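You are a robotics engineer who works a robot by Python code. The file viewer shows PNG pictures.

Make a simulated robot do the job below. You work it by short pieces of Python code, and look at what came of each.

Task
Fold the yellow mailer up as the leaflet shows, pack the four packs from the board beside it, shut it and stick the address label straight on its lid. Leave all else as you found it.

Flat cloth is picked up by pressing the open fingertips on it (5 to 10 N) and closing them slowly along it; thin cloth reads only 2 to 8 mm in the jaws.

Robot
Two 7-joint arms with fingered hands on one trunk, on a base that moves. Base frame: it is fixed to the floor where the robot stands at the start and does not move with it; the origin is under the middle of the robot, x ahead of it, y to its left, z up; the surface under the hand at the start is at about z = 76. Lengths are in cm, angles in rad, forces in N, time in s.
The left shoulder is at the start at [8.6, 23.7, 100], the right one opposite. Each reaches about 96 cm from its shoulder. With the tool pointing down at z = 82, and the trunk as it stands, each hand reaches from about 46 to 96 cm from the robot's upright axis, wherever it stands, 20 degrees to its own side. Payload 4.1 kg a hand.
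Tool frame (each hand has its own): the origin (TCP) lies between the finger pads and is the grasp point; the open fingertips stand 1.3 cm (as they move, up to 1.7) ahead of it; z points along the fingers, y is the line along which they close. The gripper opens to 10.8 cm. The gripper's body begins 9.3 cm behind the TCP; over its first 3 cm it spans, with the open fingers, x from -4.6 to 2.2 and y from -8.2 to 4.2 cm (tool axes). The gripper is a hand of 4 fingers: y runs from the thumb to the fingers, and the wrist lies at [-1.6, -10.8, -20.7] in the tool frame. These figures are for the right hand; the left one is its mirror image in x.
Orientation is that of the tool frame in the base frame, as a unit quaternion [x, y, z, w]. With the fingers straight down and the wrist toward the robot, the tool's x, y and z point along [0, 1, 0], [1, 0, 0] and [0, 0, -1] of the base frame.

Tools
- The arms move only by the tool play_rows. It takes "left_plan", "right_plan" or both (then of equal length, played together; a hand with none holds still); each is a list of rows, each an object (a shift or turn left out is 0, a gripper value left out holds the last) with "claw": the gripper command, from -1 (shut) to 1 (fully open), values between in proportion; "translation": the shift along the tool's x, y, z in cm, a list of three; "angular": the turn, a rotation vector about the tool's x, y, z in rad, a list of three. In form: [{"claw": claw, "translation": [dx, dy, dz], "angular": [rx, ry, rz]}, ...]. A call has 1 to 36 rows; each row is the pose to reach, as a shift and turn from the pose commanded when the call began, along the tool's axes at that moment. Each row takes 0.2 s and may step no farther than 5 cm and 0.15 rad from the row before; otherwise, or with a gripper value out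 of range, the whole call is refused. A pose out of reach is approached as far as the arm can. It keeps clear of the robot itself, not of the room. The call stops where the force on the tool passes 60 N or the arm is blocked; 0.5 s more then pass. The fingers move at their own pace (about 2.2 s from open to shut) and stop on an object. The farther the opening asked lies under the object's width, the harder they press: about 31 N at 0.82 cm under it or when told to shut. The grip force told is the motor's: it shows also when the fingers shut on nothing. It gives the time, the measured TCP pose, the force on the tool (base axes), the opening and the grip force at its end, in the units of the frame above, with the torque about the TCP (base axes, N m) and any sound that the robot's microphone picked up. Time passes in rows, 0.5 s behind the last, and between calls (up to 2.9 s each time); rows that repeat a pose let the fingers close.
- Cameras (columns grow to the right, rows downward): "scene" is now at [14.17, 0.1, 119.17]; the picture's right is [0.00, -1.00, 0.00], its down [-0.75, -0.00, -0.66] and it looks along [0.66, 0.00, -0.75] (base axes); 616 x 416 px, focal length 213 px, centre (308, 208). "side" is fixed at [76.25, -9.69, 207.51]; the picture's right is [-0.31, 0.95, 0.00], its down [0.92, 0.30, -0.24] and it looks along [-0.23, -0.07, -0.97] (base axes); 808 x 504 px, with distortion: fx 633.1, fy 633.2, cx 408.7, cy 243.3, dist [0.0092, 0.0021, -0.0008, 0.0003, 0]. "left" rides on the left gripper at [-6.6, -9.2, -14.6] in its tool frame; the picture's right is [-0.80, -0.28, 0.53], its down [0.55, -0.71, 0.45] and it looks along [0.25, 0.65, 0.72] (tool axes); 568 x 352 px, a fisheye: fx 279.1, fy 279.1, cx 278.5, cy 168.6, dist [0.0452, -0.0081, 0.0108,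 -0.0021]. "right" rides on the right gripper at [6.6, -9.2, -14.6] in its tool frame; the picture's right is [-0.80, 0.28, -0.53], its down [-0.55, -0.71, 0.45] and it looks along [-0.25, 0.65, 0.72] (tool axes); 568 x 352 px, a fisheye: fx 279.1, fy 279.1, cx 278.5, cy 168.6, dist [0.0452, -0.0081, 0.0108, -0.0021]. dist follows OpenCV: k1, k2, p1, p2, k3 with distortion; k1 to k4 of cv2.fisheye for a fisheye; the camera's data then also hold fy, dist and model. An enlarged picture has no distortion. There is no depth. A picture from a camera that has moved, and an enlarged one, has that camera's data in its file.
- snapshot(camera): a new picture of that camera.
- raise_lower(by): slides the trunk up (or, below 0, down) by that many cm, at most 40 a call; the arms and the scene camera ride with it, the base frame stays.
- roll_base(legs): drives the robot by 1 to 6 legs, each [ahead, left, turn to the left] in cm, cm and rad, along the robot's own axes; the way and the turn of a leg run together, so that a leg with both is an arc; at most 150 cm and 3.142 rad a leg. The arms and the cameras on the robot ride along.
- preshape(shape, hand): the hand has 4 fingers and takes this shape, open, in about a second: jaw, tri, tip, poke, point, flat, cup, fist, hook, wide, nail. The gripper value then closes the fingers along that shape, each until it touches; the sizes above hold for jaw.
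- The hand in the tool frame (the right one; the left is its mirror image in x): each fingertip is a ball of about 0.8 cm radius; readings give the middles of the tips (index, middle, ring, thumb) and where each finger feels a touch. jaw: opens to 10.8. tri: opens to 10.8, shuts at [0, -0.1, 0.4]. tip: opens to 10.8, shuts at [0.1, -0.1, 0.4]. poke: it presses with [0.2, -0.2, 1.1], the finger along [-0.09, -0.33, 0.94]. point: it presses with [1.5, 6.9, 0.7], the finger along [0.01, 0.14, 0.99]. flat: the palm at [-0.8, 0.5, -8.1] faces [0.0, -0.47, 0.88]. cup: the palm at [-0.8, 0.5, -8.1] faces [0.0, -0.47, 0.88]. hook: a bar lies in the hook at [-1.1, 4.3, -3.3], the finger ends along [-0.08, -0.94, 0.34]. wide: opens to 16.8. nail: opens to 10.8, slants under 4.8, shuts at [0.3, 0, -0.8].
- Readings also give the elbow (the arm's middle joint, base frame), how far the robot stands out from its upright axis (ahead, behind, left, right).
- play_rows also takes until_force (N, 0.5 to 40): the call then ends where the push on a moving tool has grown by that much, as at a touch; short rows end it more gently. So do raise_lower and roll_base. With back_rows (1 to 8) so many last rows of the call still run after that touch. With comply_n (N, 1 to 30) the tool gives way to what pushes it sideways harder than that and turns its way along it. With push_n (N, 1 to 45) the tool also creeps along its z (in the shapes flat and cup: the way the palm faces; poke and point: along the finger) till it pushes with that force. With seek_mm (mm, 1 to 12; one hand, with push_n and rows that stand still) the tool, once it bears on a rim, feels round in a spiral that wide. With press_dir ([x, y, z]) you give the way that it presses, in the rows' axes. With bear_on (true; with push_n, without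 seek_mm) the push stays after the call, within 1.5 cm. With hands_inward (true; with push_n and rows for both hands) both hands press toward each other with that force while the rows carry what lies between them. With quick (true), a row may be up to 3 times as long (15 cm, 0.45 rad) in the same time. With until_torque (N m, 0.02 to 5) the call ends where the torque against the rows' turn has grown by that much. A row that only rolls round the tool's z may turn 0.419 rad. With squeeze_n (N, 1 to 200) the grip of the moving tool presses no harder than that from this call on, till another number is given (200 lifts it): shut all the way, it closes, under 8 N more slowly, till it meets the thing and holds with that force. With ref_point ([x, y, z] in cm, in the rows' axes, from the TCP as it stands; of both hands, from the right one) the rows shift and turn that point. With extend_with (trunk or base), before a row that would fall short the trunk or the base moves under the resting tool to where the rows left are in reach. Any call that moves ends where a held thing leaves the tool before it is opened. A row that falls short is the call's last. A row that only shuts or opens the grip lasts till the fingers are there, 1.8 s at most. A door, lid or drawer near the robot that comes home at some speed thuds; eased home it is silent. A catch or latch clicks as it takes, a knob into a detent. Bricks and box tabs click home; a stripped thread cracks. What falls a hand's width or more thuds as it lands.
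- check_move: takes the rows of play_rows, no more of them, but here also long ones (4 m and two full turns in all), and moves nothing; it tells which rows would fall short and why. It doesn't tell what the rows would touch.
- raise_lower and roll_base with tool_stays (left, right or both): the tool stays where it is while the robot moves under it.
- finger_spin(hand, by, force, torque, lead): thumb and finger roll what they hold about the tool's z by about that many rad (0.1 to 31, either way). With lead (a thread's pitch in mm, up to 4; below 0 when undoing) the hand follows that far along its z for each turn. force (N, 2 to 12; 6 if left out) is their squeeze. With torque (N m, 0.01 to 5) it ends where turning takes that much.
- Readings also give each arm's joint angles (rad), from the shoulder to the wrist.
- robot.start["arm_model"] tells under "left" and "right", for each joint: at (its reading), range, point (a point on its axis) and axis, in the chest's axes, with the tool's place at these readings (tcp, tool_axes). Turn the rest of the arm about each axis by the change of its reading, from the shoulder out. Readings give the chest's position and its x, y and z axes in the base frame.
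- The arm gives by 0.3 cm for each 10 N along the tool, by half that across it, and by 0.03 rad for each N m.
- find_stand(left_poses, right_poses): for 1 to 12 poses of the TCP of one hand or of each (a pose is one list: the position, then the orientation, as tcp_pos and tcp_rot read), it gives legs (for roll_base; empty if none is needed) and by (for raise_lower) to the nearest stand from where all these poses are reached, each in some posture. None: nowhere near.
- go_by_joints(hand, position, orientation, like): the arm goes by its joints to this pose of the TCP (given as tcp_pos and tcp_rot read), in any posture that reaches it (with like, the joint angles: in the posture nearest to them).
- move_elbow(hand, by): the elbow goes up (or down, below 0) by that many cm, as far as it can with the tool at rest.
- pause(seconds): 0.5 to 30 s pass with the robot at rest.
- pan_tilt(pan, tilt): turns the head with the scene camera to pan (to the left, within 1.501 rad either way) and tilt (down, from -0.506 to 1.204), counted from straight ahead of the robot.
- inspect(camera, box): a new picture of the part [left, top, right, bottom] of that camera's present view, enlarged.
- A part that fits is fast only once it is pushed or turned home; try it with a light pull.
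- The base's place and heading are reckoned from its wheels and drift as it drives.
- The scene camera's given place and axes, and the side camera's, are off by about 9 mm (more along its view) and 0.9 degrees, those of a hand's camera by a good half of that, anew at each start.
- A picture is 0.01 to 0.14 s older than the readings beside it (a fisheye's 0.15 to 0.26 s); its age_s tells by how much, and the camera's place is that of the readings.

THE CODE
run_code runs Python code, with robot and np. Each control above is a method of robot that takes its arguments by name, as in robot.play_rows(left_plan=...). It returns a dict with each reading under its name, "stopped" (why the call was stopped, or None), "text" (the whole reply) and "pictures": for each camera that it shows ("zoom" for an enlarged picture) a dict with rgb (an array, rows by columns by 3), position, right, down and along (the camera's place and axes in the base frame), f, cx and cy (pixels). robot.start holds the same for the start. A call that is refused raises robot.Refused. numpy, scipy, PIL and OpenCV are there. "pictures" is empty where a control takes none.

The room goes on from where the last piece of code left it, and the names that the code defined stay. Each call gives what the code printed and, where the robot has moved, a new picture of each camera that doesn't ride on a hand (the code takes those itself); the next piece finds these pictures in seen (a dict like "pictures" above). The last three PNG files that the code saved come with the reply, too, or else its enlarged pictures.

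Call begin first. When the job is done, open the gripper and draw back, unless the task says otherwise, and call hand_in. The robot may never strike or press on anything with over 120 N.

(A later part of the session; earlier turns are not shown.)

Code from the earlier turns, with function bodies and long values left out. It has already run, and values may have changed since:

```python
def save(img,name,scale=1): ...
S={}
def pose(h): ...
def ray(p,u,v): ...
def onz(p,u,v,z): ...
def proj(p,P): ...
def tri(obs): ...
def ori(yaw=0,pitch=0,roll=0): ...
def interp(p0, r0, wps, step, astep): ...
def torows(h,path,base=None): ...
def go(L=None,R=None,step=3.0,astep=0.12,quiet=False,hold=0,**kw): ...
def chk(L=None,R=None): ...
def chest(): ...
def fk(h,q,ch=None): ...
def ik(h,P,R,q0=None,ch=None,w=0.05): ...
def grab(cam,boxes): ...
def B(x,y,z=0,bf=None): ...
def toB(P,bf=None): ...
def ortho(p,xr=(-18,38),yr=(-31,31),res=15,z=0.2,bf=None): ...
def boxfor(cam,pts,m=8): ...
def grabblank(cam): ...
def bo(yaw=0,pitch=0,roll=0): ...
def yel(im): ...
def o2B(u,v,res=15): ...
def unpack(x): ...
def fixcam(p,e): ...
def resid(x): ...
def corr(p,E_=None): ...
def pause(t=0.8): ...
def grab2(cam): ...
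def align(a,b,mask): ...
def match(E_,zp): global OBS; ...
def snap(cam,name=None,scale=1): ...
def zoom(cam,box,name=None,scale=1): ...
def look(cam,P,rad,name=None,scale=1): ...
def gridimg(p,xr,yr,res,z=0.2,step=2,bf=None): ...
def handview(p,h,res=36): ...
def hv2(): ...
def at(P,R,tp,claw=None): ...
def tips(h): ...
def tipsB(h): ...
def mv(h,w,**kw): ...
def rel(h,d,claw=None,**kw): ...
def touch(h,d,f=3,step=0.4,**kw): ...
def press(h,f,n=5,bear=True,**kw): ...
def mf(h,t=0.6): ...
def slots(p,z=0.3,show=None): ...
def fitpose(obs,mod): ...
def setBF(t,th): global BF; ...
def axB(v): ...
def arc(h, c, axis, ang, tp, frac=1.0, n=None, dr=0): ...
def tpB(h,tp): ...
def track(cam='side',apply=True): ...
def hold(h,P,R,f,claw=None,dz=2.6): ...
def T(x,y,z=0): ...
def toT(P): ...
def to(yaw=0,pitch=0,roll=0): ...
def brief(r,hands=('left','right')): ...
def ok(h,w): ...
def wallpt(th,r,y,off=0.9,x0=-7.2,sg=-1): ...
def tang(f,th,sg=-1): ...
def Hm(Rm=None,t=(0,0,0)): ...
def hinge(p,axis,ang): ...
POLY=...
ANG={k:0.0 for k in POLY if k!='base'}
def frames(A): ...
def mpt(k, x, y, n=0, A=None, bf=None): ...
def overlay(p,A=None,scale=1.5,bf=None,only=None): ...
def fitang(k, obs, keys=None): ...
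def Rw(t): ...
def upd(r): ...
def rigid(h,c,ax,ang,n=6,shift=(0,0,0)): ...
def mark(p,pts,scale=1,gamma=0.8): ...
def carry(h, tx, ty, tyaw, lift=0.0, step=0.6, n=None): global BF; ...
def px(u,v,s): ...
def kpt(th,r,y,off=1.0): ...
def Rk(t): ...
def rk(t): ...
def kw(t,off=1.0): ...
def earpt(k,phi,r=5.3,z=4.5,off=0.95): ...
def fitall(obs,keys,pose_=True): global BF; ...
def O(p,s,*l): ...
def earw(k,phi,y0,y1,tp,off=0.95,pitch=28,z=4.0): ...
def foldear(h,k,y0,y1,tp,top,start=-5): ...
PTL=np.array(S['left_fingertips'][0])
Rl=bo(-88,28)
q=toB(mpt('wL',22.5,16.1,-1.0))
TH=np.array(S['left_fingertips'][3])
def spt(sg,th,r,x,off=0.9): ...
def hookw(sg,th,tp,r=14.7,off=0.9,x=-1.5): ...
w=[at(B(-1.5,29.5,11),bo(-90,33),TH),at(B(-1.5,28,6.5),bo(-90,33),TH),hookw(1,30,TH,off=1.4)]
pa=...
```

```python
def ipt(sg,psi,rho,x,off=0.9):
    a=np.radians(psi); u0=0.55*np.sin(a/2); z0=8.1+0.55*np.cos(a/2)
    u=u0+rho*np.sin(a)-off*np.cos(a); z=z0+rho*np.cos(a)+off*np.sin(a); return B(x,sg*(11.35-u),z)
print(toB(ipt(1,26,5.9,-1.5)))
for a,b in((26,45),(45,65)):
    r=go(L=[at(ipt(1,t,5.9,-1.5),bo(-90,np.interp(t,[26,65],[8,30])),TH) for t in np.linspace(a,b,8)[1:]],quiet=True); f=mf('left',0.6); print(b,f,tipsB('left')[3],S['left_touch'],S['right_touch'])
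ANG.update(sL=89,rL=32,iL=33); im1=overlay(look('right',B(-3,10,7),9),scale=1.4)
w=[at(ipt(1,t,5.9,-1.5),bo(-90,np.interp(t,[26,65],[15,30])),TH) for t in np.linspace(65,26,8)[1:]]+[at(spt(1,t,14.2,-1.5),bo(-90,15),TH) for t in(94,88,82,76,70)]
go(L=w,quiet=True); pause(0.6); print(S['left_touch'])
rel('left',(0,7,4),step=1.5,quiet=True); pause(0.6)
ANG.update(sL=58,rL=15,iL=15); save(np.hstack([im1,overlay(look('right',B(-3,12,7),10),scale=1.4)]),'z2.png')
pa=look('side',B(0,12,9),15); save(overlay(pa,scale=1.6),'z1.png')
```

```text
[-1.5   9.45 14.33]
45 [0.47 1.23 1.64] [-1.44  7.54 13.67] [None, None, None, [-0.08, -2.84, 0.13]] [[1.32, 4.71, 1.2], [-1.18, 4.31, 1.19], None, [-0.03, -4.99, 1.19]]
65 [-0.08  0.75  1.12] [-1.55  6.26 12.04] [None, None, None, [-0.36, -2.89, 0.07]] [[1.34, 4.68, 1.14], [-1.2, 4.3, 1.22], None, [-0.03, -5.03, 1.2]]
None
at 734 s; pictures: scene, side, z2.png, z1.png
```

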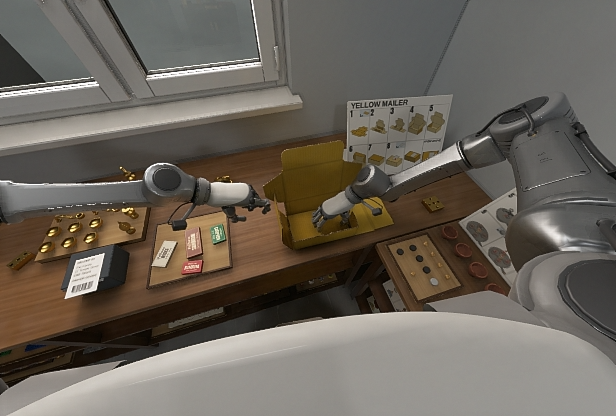

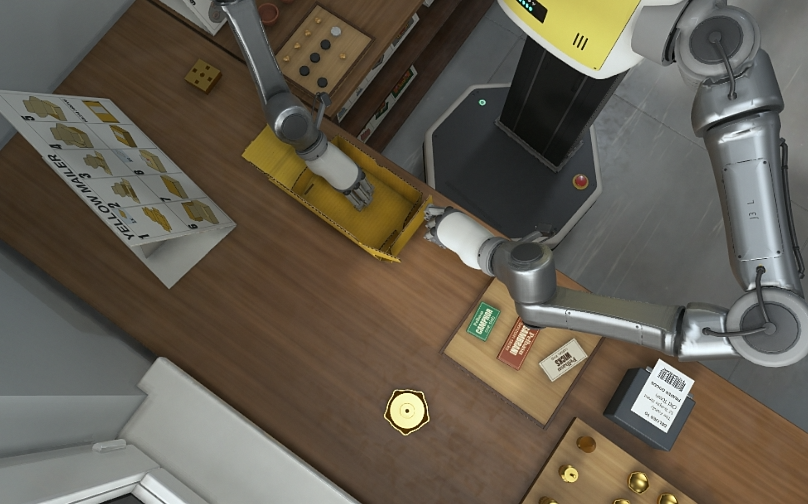

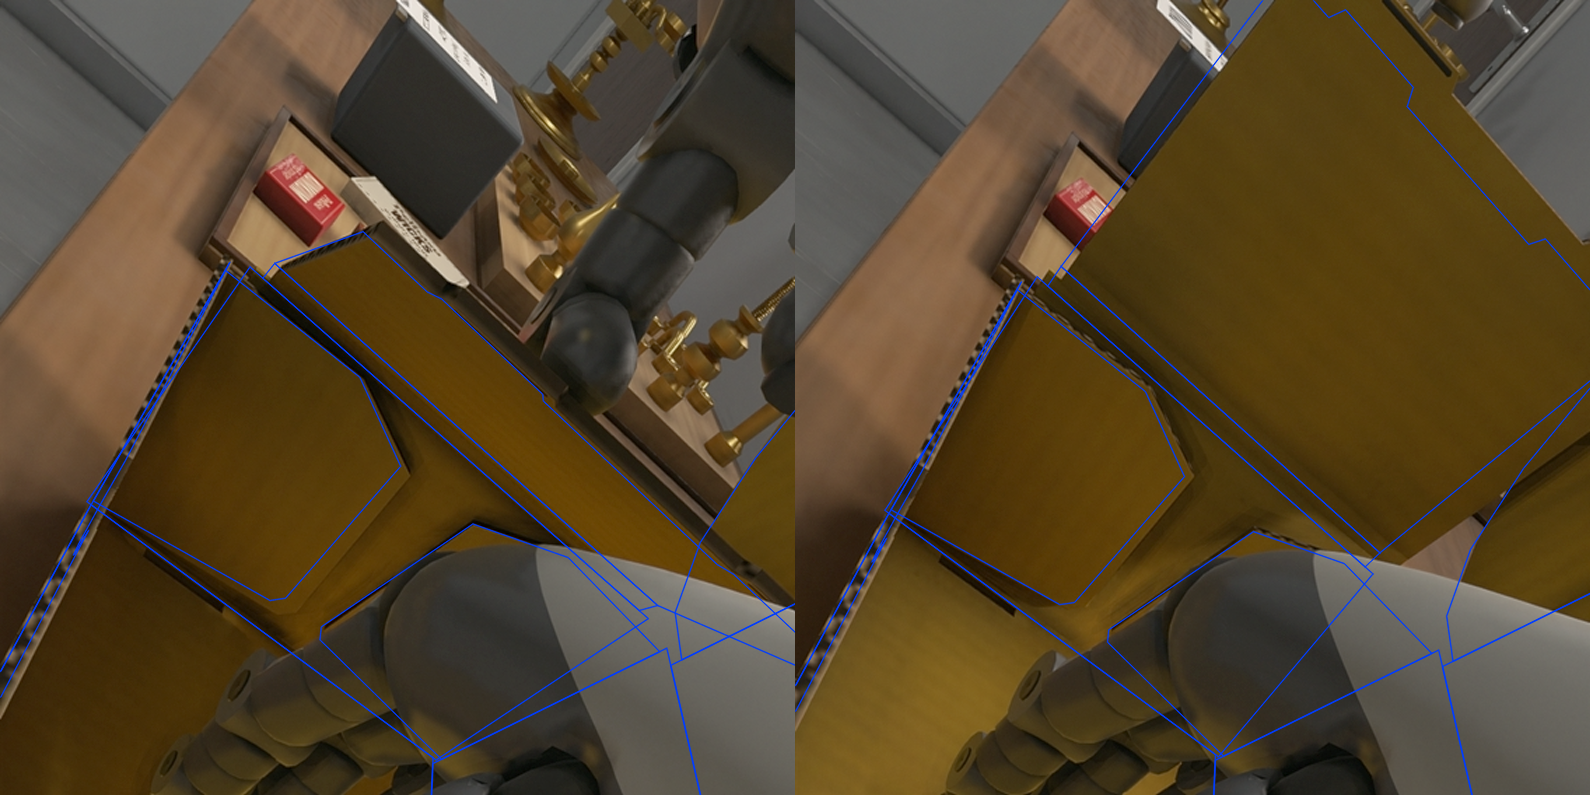

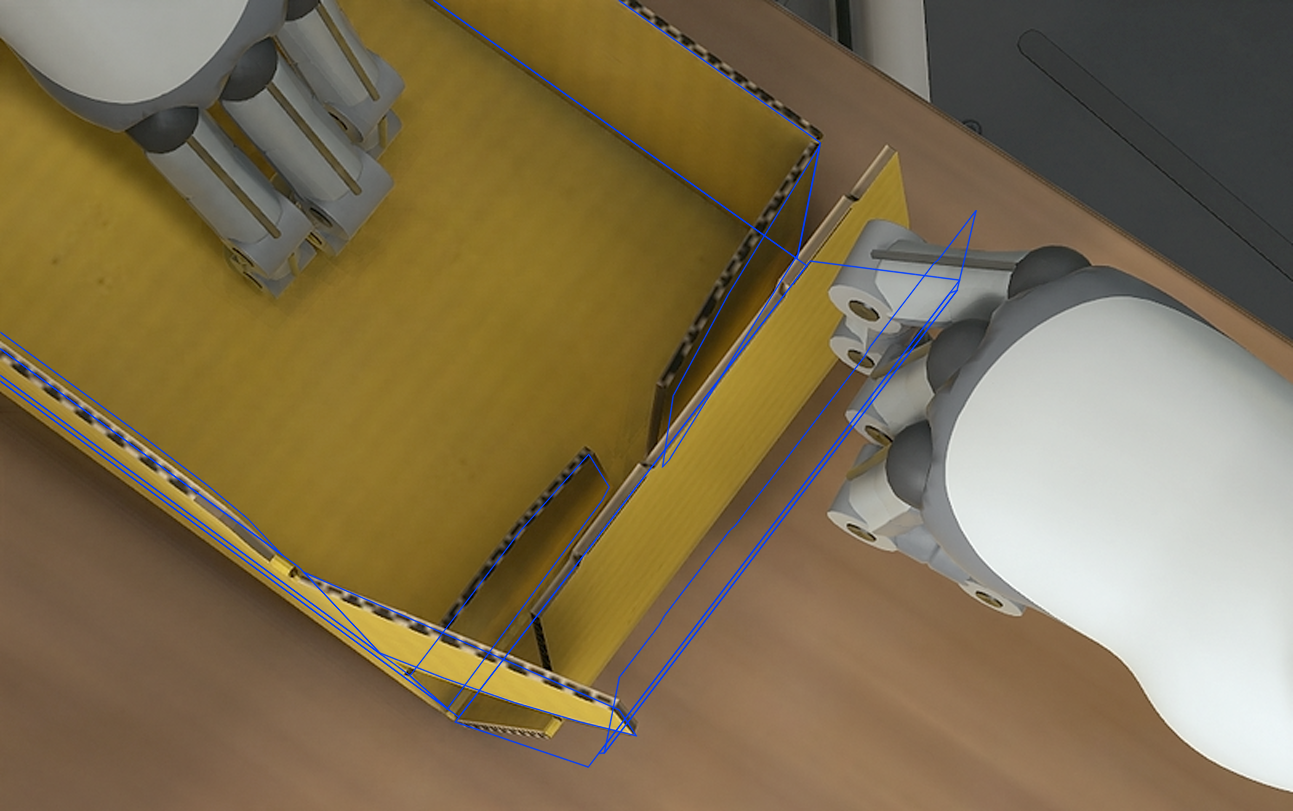

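```python
ANG.update(sL=69,rL=18,iL=19,F=84)
rel('left',(0,3,0),quiet=True)
upd(robot.preshape(shape='jaw',hand='left')); go(L=(None,None,-0.065),hold=1,quiet=True); pause(0.6)
ft=np.array(S['left_fingertips']); FM=np.array([0,ft[:3,1].mean(),ft[:2,2].mean()]); TM=np.array([0,ft[3,1],ft[3,2]]); D=np.linalg.norm(FM-TM); print(ft,D)
def rollw(sg,psi,FM,TM,x=-1.2):
    D=np.linalg.norm(FM-TM); rho=np.interp(psi,[25,60,90,110,125,135],[4.4,4.3,4.2,4.8,5.5,6.1])
    Fc=ipt(sg,psi,rho,x); u=11.35-sg*toB(Fc)[1]
    p=min(47,np.degrees(np.arccos(min(0.985,(u+0.85)/D)))); p+=np.degrees(np.arctan2(FM[2]-TM[2],FM[1]-TM[1]))
    return at(Fc,bo(-90*sg,p),FM)
w=[at(B(-1.2,19,14),bo(-90,47),FM),at(B(-1.2,15.5,12.9),bo(-90,47),FM)]
if ok('left',w+[rollw(1,t,FM,TM) for t in(25,60,90,110,135)]):
    go(L=w,step=1.5,quiet=True)
    go(L=rollw(1,25,FM,TM),step=0.6,quiet=True); print(mf('left'),S['left_touch'])
    for a,b in((25,60),(60,90),(90,112)):
        r=go(L=[rollw(1,t,FM,TM) for t in np.linspace(a,b,9)[1:]],quiet=True); f=mf('left',0.6); print(b,f,tipsB('left')[[0,3]].ravel(),S['left_touch'],S['left_width'])
    ANG.update(sL=90,rL=56,iL=56); save(overlay(look('right',B(-3,9,6),9),scale=1.4),'z2.png')
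    pa=look('side',B(0,9,8),13); save(overlay(pa,scale=1.6),'z1.png')
```

```text
[[-0.82  3.29  0.41]
 [ 1.03  3.34  0.42]
 [ 2.81  3.42  0.06]
 [ 0.31 -3.41  0.27]] 6.761554924719609
[-0.44 -0.05  0.  ] [[-1.34, 3.46, 1.28], None, None, None]
60 [0.09 1.5  1.4 ] [-1.94  7.75 11.44 -0.9  12.46  6.66] [None, [1.28, 3.1, 1.27], None, None] 5.07
90 [-0.55  1.57  3.25] [-1.99  6.55  9.2  -0.94 12.05  5.37] [None, [0.82, 3.21, 1.31], None, [0.3, -2.88, 0.67]] 5.09
112 [0.32 0.32 2.19] [-2.05  6.18  7.59 -0.81 12.26  4.74] [None, [0.66, 3.14, 1.13], None, [0.38, -2.72, 0.71]] 5.03
at 751 s; pictures: scene, side, z2.png, z1.png
```

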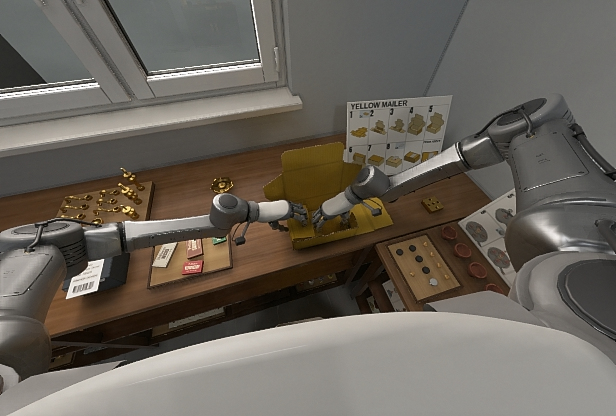

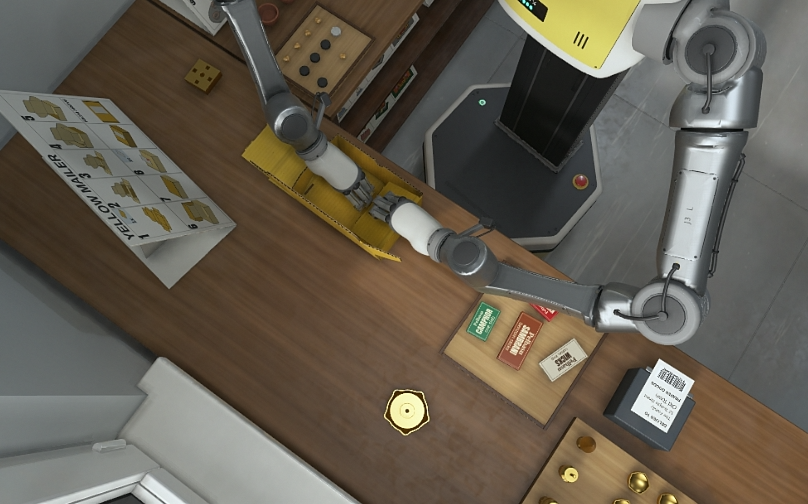

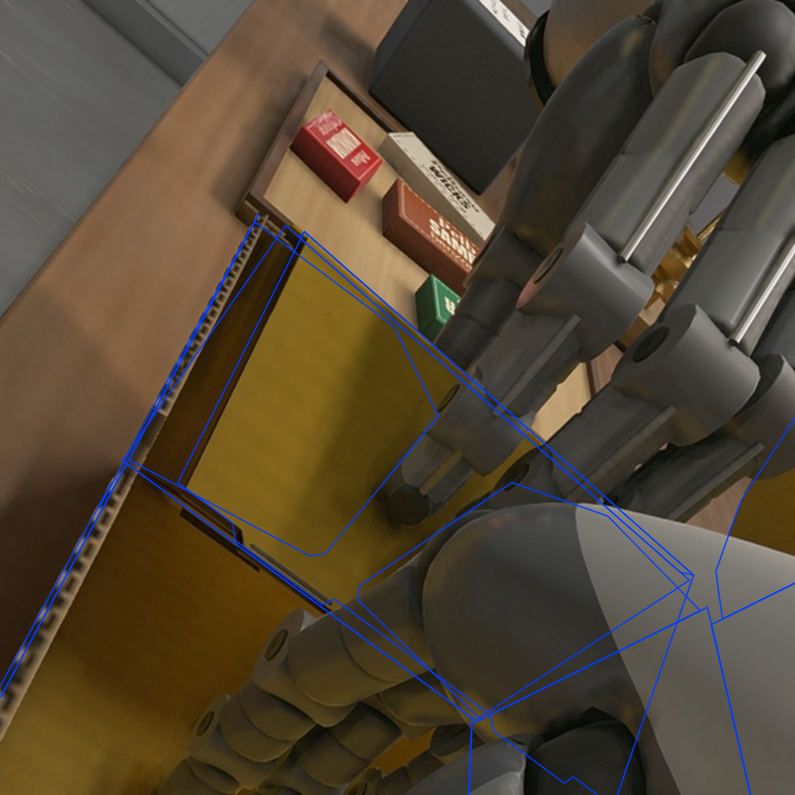

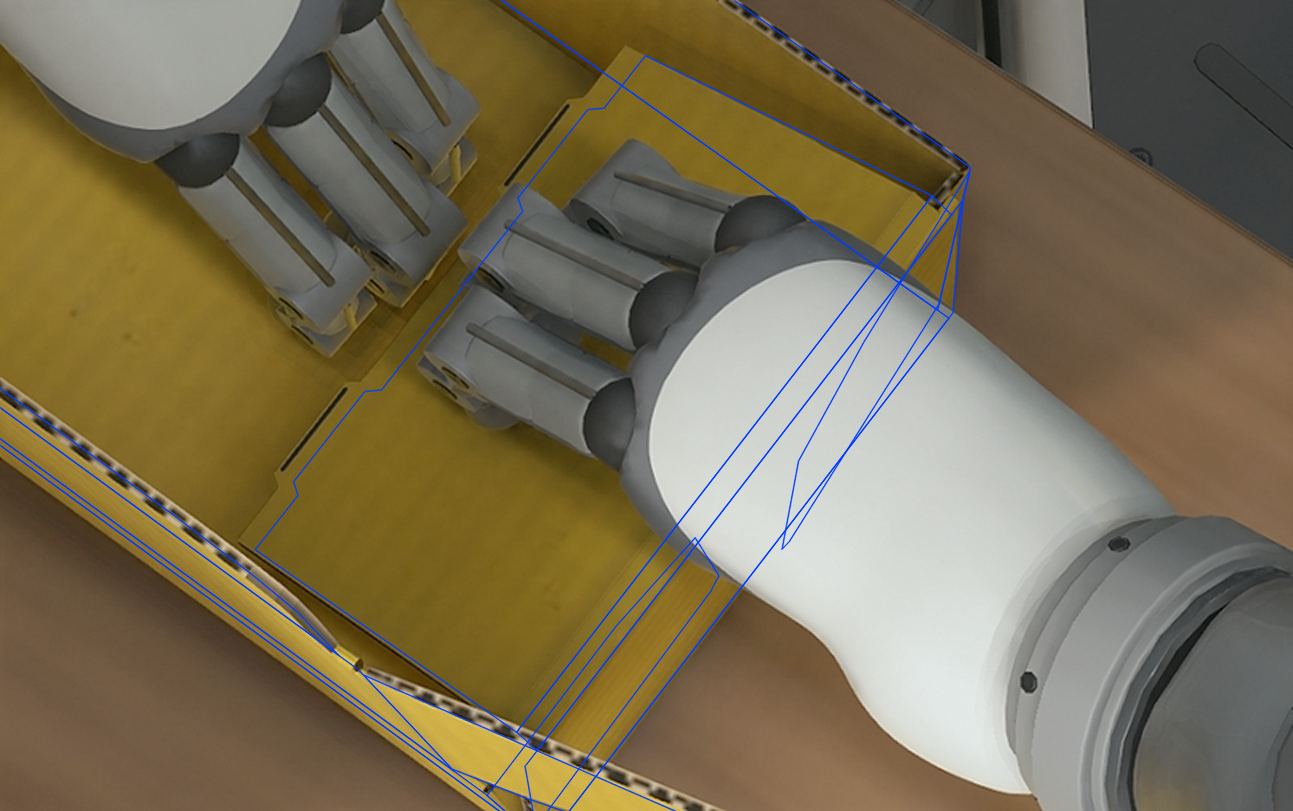

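```python
r=go(L=[rollw(1,t,FM,TM) for t in np.linspace(112,135,9)[1:]],quiet=True); f=mf('left',0.6); print(f,tipsB('left')[[0,3]].ravel(),S['left_touch'],S['left_width'])
def closestep(h,sg,wd,zt,pitch,x=-1.2,sq=14):
    tm=np.array([0,-(wd+1.7)/2,0.27])
    r=mv(h,[at(B(x,sg*12.2,zt),bo(-90*sg,pitch),tm,wd/5.4-1)],step=0.25,astep=0.03,squeeze_n=sq,quiet=True)
    f=mf(h,0.5); print(wd,f,tipsB(h)[[0,3]].ravel(),'w',S[h+'_width'],'g',S[h+'_grip_force'],[t is not None for t in (S[h+'_touch'] or [])],[l for l in r['text'].split('\n') if 'sound' in l or 'heard' in l or 'click' in l])
    return r
for wd,zt,p_ in((4.4,2.9,9),(3.7,2.8,5),(3.0,2.8,2),(2.3,2.8,0)):
    closestep('left',1,wd,zt,p_)
ANG.update(sL=90,rL=82,iL=82); save(overlay(look('right',B(-3,10,4),7),scale=1.4),'z2.png')
pa=look('side',B(0,9,6),13); save(overlay(pa,scale=1.6),'z1.png')
```

```text
[-0.25  2.12  4.06] [-2.07  5.99  4.49 -0.88 12.07  2.08] [[-0.87, 2.72, 0.74], [0.85, 2.68, 0.69], None, [0.37, -2.68, 0.52]] 5.09
4.4 [0.02 0.47 0.61] [-2.01  5.99  3.57 -0.89 12.22  2.67] w 4.43 g 1.0 [False, False, True, True] []
3.7 [0.74 0.92 0.07] [-2.06  7.08  3.14 -1.   12.21  2.79] w 3.62 g 0.6 [True, True, False, True] []
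3.0 [1.1  3.48 1.16] [-2.12  7.78  2.9  -1.16 12.11  2.83] w 2.8 g 1.4 [True, True, False, True] []
2.3 [-1.12  1.86  0.79] [-2.02  8.32  2.61 -1.08 12.12  2.84] w 2.44 g 7.7 [True, True, True, True] []
at 761 s; pictures: scene, side, z2.png, z1.png
```

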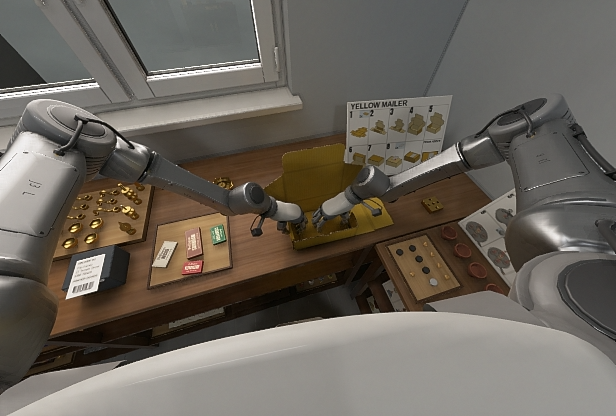

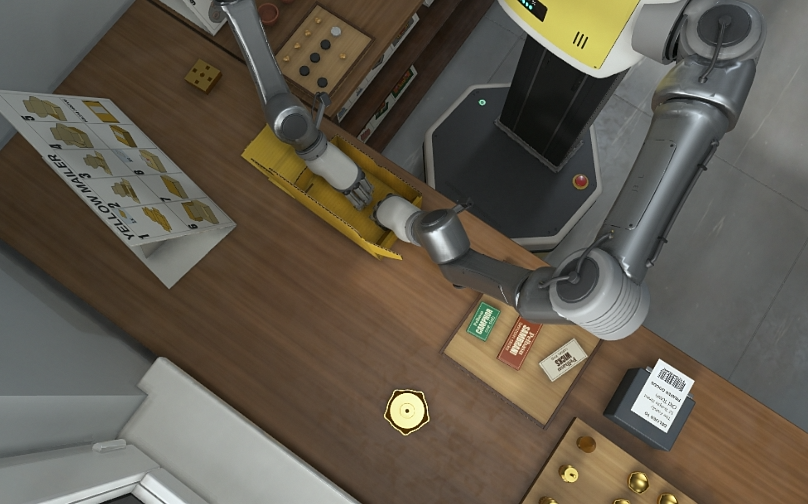

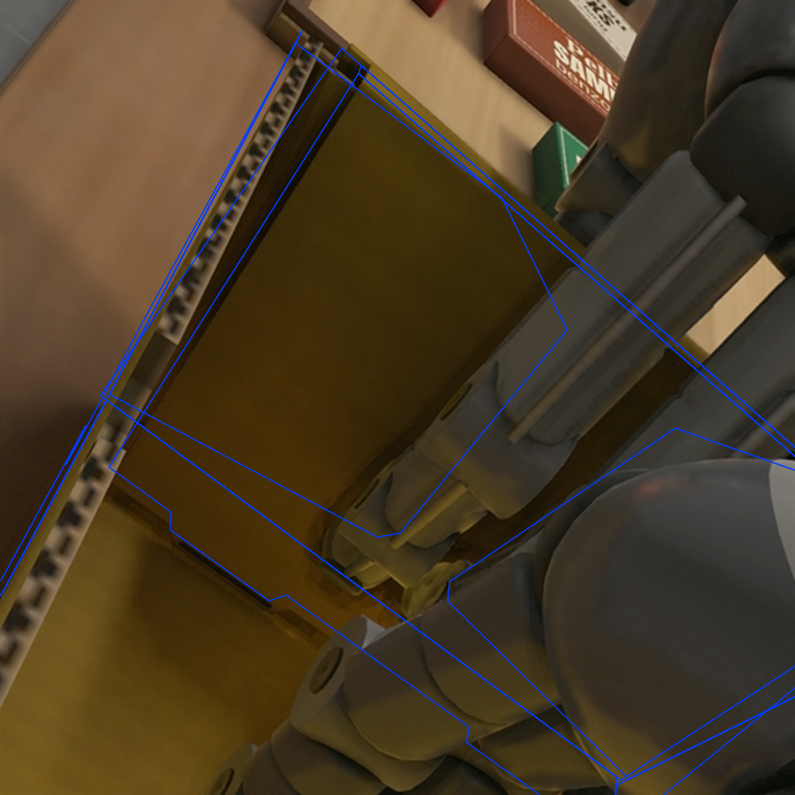

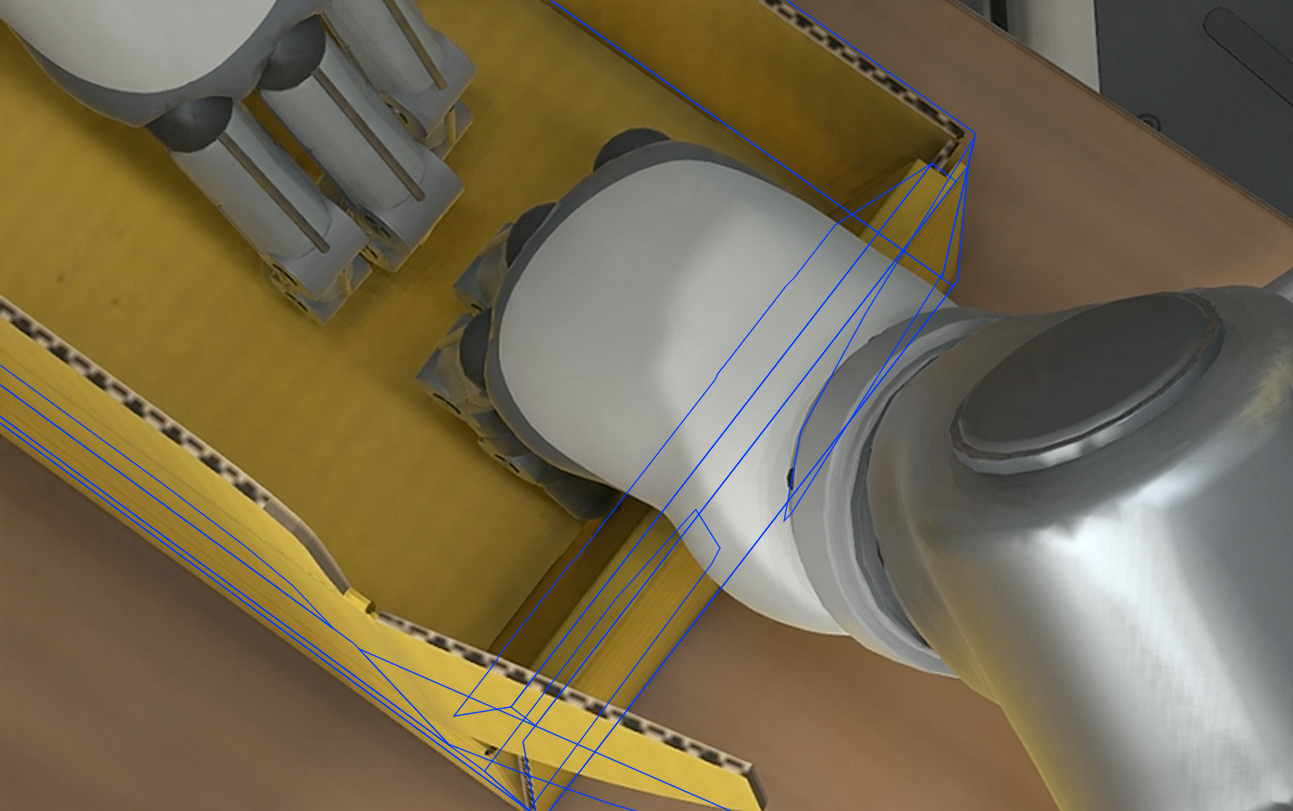

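```python
def extra(r):
    known=('clock','left_','right_','trunk','robot x','stands','chest','head','left joints allow','right joints allow')
    return [l for l in r['text'].split('\n') if not l.startswith(known)]
for wd,zt,p_ in((1.7,2.8,0),(1.1,2.8,0),(0.5,2.8,0)):
    r=closestep('left',1,wd,zt,p_,sq=16); print(extra(r))
ANG.update(sL=90,rL=90,iL=90); save(overlay(look('right',B(-3,10,3),6),scale=1.4),'z2.png')
pa=look('side',B(0,9,6),13); save(overlay(pa,scale=1.6),'z1.png')
```

```text
1.7 [ 0.37 -2.24  1.27] [-2.04  8.6   2.75 -1.06 11.91  2.91] w 2.29 g 15.6 [True, True, True, True] []
[]
1.1 [ 1.41 -7.51  2.27] [-2.23  8.97  2.53 -1.3  12.14  2.74] w 2.19 g 16.1 [True, True, True, True] []
[]
0.5 [-0.1  -8.73  0.26] [-2.12  9.58  2.67 -1.16 12.58  2.86] w 2.18 g 16.3 [True, True, True, True] []
[]
at 766 s; pictures: scene, side, z2.png, z1.png
```

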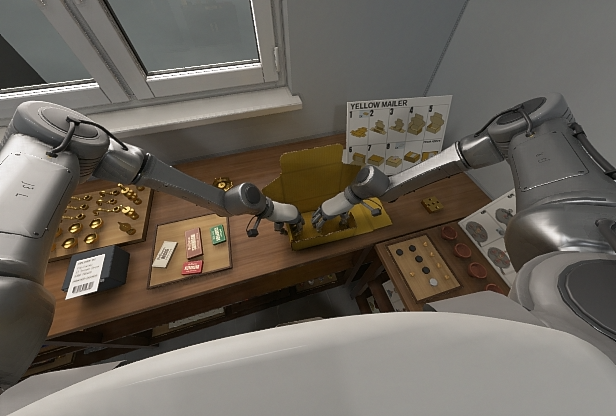

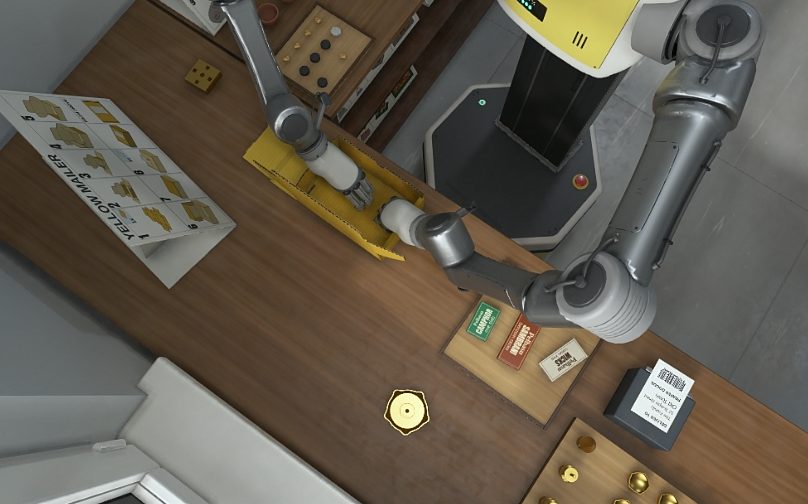

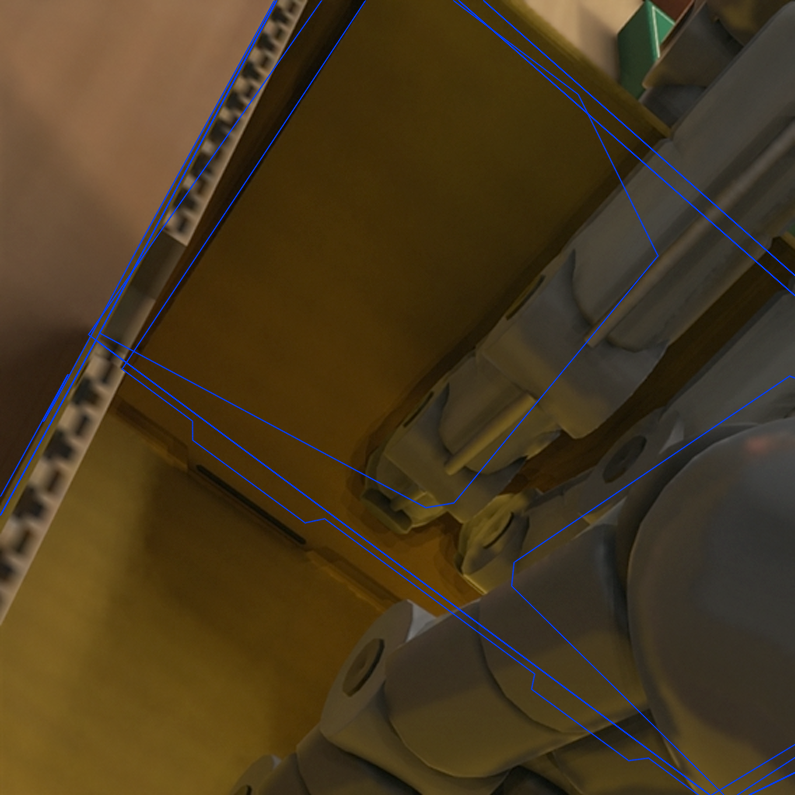

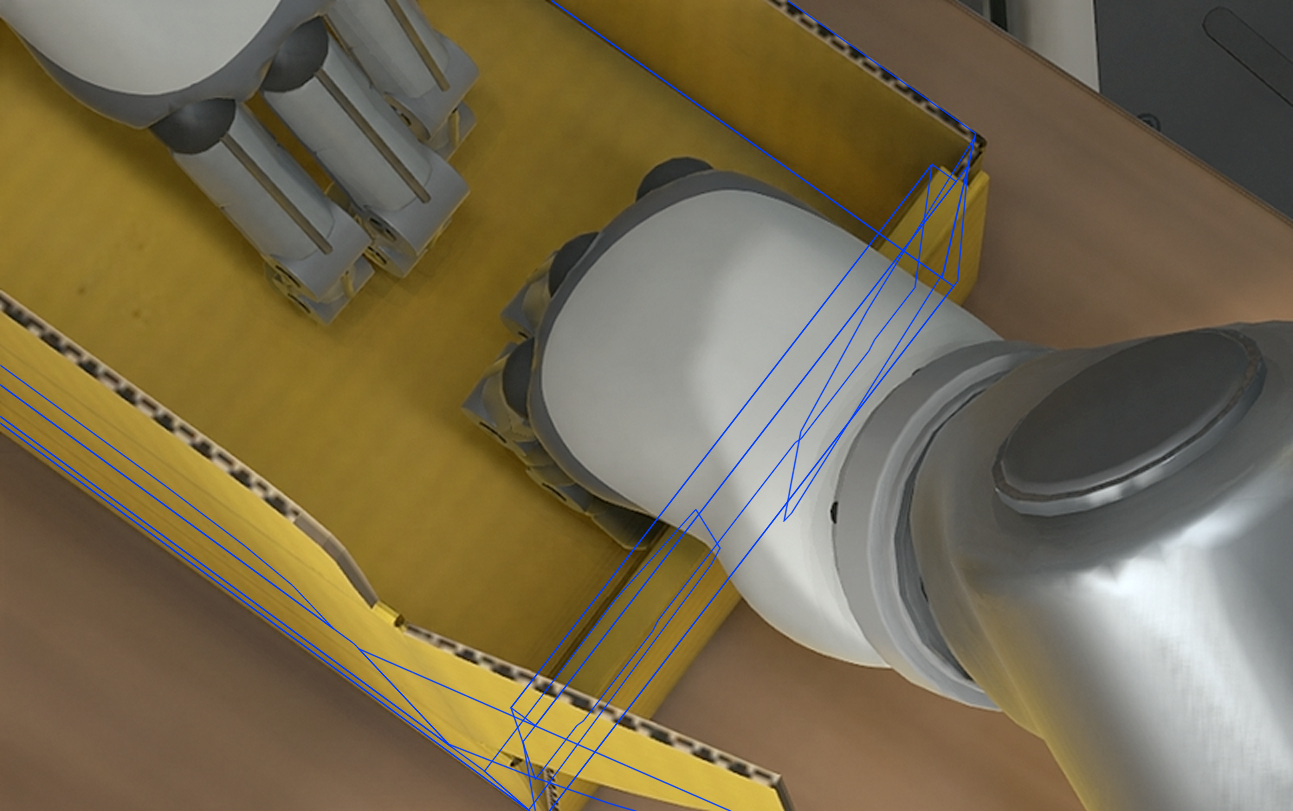

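```python
import inspect as _i
r=pause(0.6)
print(r['text'] if isinstance(r,dict) else r)
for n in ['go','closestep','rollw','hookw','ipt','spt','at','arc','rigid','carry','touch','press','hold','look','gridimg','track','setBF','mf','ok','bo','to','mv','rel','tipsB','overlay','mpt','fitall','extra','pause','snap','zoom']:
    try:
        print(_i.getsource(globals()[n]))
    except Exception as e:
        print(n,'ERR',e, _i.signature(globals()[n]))
```

```text
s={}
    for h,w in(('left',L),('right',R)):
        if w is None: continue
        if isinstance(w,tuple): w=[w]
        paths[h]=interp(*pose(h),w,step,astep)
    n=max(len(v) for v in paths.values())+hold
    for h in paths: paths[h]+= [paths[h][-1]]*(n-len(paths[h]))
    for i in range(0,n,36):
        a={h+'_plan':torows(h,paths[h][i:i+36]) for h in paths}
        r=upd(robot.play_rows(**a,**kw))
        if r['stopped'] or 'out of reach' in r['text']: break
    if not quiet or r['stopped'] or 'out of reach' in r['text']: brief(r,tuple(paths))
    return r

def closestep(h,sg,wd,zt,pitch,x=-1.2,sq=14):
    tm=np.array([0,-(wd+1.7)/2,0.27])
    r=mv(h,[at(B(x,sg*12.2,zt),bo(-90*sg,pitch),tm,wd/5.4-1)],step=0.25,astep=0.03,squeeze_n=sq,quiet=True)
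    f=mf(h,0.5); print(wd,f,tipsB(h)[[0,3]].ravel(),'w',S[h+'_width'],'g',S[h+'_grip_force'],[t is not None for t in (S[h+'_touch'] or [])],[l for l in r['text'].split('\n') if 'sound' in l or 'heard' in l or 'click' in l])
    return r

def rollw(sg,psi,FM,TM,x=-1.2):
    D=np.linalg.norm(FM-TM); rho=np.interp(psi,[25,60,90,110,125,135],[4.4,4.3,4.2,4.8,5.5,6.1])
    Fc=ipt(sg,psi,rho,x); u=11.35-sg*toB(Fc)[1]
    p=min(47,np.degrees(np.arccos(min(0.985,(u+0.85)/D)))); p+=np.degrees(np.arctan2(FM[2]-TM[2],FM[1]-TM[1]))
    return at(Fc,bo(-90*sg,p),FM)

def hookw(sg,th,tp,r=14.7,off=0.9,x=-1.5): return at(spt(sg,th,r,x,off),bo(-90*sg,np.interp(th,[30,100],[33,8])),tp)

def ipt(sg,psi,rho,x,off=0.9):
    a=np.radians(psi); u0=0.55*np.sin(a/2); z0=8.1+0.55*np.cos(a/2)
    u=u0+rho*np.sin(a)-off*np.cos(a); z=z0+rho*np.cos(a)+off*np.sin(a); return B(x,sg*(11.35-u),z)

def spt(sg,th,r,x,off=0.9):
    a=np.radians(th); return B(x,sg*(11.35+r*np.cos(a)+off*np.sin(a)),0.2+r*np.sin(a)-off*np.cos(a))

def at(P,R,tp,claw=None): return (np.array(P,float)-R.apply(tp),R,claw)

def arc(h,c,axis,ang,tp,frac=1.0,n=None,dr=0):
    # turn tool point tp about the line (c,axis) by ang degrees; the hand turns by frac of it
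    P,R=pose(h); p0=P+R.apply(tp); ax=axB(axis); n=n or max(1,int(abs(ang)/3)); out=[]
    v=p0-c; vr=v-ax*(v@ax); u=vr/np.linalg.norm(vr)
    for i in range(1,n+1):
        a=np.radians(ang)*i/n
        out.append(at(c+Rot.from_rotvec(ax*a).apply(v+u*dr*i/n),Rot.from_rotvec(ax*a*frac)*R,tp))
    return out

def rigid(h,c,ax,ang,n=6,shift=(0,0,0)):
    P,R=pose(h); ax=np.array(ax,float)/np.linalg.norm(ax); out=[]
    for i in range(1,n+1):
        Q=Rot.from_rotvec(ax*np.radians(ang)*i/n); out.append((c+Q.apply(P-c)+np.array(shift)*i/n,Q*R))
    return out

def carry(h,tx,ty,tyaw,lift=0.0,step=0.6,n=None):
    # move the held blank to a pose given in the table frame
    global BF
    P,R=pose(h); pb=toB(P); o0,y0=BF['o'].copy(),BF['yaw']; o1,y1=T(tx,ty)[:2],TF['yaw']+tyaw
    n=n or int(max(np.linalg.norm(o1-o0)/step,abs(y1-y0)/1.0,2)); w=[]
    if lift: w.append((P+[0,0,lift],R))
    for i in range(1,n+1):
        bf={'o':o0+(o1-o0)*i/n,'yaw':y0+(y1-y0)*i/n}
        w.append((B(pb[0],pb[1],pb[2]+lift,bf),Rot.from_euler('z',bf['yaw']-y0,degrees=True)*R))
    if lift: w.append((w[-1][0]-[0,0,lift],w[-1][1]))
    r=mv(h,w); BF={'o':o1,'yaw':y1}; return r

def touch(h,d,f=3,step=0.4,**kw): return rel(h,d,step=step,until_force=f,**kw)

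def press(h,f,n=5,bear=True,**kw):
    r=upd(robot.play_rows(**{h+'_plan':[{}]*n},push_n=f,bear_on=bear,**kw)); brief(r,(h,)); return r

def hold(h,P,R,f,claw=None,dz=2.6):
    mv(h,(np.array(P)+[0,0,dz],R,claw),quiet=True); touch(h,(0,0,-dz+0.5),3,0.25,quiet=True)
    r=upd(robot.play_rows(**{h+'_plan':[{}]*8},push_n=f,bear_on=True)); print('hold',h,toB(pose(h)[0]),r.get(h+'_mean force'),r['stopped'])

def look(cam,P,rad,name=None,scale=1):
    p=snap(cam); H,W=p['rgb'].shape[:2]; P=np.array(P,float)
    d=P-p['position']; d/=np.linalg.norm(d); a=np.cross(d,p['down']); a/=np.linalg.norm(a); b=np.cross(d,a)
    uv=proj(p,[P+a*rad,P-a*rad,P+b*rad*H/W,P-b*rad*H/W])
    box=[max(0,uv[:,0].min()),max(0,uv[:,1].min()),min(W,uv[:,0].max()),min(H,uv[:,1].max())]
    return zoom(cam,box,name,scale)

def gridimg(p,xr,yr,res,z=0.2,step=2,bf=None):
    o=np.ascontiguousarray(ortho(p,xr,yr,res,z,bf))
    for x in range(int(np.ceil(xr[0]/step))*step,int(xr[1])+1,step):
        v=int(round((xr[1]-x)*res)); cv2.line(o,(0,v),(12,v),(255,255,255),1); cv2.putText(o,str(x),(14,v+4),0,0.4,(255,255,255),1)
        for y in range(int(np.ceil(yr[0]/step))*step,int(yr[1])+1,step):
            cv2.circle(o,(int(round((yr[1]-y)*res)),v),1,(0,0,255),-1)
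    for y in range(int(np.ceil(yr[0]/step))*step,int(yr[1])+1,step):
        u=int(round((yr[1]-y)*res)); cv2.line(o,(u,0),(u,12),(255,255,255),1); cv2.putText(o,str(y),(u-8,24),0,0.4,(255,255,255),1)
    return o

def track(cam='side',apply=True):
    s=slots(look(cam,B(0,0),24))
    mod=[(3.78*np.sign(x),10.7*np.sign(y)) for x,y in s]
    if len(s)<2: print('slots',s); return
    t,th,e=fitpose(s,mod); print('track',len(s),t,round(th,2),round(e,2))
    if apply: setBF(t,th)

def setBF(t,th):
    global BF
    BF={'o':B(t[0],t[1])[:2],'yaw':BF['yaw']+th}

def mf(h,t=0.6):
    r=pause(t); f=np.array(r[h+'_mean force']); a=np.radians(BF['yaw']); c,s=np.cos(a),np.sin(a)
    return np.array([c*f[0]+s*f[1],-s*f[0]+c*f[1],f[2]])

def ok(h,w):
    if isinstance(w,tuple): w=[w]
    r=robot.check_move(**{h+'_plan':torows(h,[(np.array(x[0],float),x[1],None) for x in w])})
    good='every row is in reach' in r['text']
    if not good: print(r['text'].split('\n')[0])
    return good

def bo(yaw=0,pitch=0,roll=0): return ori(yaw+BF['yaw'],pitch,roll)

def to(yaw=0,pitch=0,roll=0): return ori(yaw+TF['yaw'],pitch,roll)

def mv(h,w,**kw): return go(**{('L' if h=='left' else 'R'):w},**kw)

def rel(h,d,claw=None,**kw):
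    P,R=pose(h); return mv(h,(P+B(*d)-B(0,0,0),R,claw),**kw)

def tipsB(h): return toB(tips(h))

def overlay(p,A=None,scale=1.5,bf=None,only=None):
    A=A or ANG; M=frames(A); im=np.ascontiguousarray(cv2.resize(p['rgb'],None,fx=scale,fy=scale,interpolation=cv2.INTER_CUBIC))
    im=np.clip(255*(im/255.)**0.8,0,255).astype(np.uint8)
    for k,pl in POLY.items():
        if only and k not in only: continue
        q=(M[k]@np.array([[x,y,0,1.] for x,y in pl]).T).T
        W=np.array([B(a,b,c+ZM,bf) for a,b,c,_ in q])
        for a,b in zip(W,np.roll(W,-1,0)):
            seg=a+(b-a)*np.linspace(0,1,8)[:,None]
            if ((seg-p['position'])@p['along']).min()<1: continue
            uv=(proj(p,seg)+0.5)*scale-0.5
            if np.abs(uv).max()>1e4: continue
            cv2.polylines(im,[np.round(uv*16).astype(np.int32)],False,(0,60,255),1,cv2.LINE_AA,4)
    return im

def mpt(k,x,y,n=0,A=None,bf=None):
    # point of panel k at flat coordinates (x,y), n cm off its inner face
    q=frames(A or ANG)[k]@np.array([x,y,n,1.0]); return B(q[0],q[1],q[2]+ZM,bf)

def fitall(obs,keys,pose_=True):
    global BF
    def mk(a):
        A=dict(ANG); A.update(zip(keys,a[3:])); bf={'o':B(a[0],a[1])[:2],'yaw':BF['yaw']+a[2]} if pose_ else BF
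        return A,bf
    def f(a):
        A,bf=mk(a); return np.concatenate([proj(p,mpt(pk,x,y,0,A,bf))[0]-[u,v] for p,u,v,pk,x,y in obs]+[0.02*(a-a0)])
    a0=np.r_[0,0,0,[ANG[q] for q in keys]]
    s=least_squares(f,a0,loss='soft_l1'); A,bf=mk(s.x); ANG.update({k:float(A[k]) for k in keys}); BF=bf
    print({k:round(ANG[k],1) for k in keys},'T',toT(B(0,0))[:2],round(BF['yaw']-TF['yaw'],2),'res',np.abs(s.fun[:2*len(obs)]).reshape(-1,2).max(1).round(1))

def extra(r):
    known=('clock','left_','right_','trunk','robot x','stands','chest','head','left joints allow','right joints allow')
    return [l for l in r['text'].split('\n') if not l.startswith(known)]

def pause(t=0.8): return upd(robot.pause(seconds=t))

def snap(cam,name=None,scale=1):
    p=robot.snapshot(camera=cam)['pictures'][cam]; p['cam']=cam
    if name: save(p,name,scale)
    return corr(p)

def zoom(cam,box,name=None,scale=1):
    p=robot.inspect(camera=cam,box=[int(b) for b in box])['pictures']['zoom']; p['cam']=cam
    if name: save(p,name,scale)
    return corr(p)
at 766 s; pictures: scene, side
```

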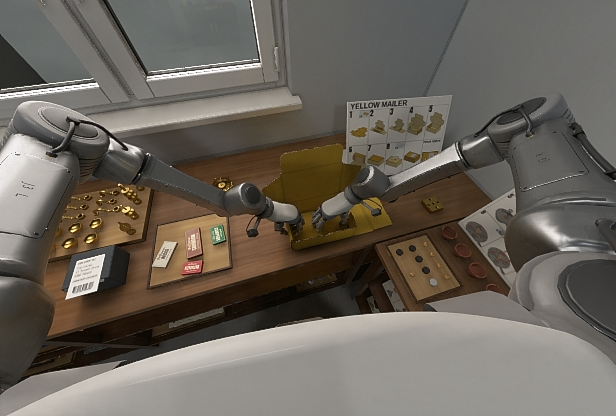

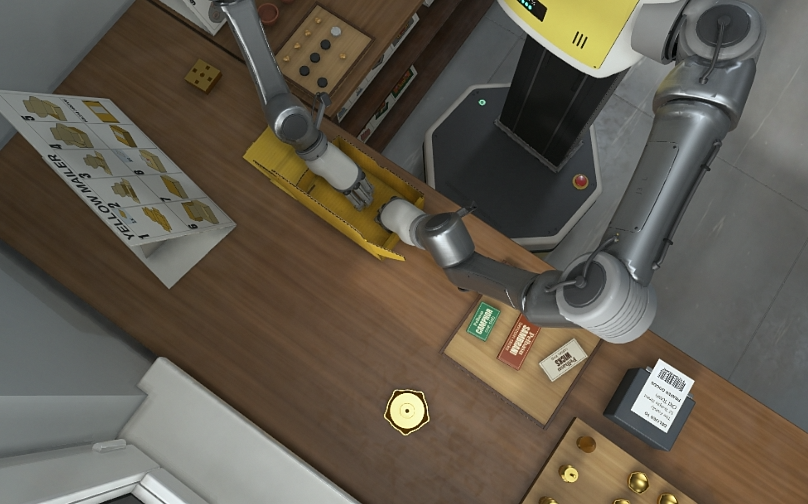

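```python
r=pause(0.6); print(r['text'])
print(tipsB('left'),tipsB('right'))
print(POLY); print(ANG)
p=look('right',B(0,10,2),9,'a.png',1.5)
p=snap('left','b.png',1.5)
p=look('side',B(0,3,4),20,'c.png',1.2)
```

```text
clock: 766.7
left_tcp_pos: [43.79, -20.24, 79.06]
left_tcp_rot: [0.987, -0.161, -0.003, -0.001]
left_force: [-1.8, -7.2, 0.0]
left_mean force: [-2.67, -7.57, -0.24]
left_wrist_torque: [-0.07, 0.04, -0.09]
left_width: 2.18
left_grip_force: 15.8
left_shape: jaw
left_fingertips: [[-0.93, 1.65, 0.4], [1.03, 1.65, 0.3], [2.59, 1.56, -0.22], [0.02, -1.35, 0.21]]
left_touch: [[-0.84, 1.25, 0.42], [1.02, 1.07, 0.44], [2.59, 0.96, -0.04], [-0.03, -0.71, 0.14]]
left_joint angles: [1.424, 0.595, -2.19, 1.691, -0.499, -0.014, 1.85]
left_elbow: [55.26, 12.89, 122.65]
right_tcp_pos: [38.41, -34.46, 77.55]
right_tcp_rot: [0.179, 0.984, 0.003, 0.001]
right_force: [1.5, 2.1, 14.9]
right_mean force: [0.98, 2.37, 15.13]
right_still pressing with: 15
right_wrist_torque: [-0.4, 0.14, 0.05]
right_width: 7.02
right_grip_force: 0.3
right_shape: jaw
right_fingertips: [[0.75, 4.45, 0.34], [-0.93, 4.48, 0.35], [-2.75, 4.54, -0.02], [-0.38, -4.29, 0.34]]
right_touch: [-, [-1.21, 4.53, 1.27], -, [-0.11, -4.65, 1.32]]
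right_joint angles: [1.222, 0.972, -2.084, 1.681, -0.41, 0.295, 1.299]
right_elbow: [16.13, -59.04, 121.52]
trunk travel left (down, up): [-76.3, 17.7]
robot x, y, heading: [-0.28, -0.3, -0.408]
stands out: [55.9, 28.9, 41.6, 56.5]
chest position: [0.36, -0.32, 125.49]
chest axes: [[0.9182, -0.3962, -0.0033], [0.3962, 0.9182, 0.0009], [0.0027, -0.0022, 1.0]]
head pan, tilt: [-0.15, 0.977]
[[-2.12  9.61  2.66]
 [-0.16  9.6   2.75]
 [ 1.41  9.69  3.26]
 [-1.16 12.6   2.85]] [[-2.37  0.54  1.24]
 [-0.69  0.51  1.23]
 [ 1.13  0.49  1.6 ]
 [-1.58 -8.24  1.18]]
{'base': [(-7.2, -11.35), (7.2, -11.35), (7.2, 11.35), (-7.2, 11.35)], 'F': [(-7.2, -11.05), (-15.05, -11.05), (-15.05, -1.1), (-14.3, -0.8), (-13.95, 0), (-14.3, 0.8), (-15.05, 1.1), (-15.05, 11.05), (-7.2, 11.05)], 'K': [(7.2, -11.05), (15.05, -11.05), (15.05, 11.05), (7.2, 11.05)], 'lid': [(15.05, -10.25), (29.05, -10.25), (29.05, 10.25), (15.05, 10.25)], 'tuck': [(29.05, -9.8), (34, -9.8), (35.6, -9.1), (36.3, -7.6), (36.3, 7.6), (35.6, 9.1), (34, 9.8), (29.05, 9.8)], 'eFL': [(-7.55, 11.05), (-7.55, 17.4), (-7.9, 17.75), (-13.25, 17.75), (-14.55, 15.3), (-14.85, 11.05)], 'eKL': [(7.55, 11.05), (7.55, 17.4), (7.9, 17.75), (13.25, 17.75), (14.55, 15.3), (14.85, 11.05)], 'sL': [(-7.35, 11.35), (-7.35, 19.25), (7.35, 19.25), (7.35, 11.35)], 'rL': [(-6.95, 19.25), (-6.95, 19.85), (6.95, 19.85), (6.95, 19.25)], 'iL': [(-6.95, 19.85), (-6.63, 27.5), (-5.2, 27.5), (-5, 27.8), (-2.6, 27.8), (-2.4, 27.5), (2.4, 27.5), (2.6, 27.8), (5, 27.8), (5.2, 27.5), (6.63, 27.5), (6.95, 19.85)], 'wL': [(15.35, 10.25), (15.6, 11.9), (16.8, 13.8), (18.8, 15.6), (21.2, 17.15), (26, 17.15), (28.4, 10.25)], 'eFR': [(-7.55, -11.05), (-7.55, -17.4), (-7.9, -17.75), (-13.25, -17.75), (-14.55, -15.3), (-14.85, -11.05)], 'eKR': [(7.55, -11.05), (7.55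, -17.4), (7.9, -17.75), (13.25, -17.75), (14.55, -15.3), (14.85, -11.05)], 'sR': [(-7.35, -11.35), (-7.35, -19.25), (7.35, -19.25), (7.35, -11.35)], 'rR': [(-6.95, -19.25), (-6.95, -19.85), (6.95, -19.85), (6.95, -19.25)], 'iR': [(-6.95, -19.85), (-6.63, -27.5), (-5.2, -27.5), (-5, -27.8), (-2.6, -27.8), (-2.4, -27.5), (2.4, -27.5), (2.6, -27.8), (5, -27.8), (5.2, -27.5), (6.63, -27.5), (6.95, -19.85)], 'wR': [(15.35, -10.25), (15.6, -11.9), (16.8, -13.8), (18.8, -15.6), (21.2, -17.15), (26, -17.15), (28.4, -10.25)]}
{'F': 84, 'K': 82.3, 'lid': 1, 'tuck': 0.0, 'eFL': 83.93011750109252, 'eKL': 89.80867483779448, 'sL': 90, 'rL': 90, 'iL': 90, 'wL': 13.965580549032316, 'eFR': 84, 'eKR': 84, 'sR': 0.0, 'rR': 0.0, 'iR': 0.0, 'wR': 0.0}
at 767 s; pictures: scene, side, a.png, b.png, c.png
```

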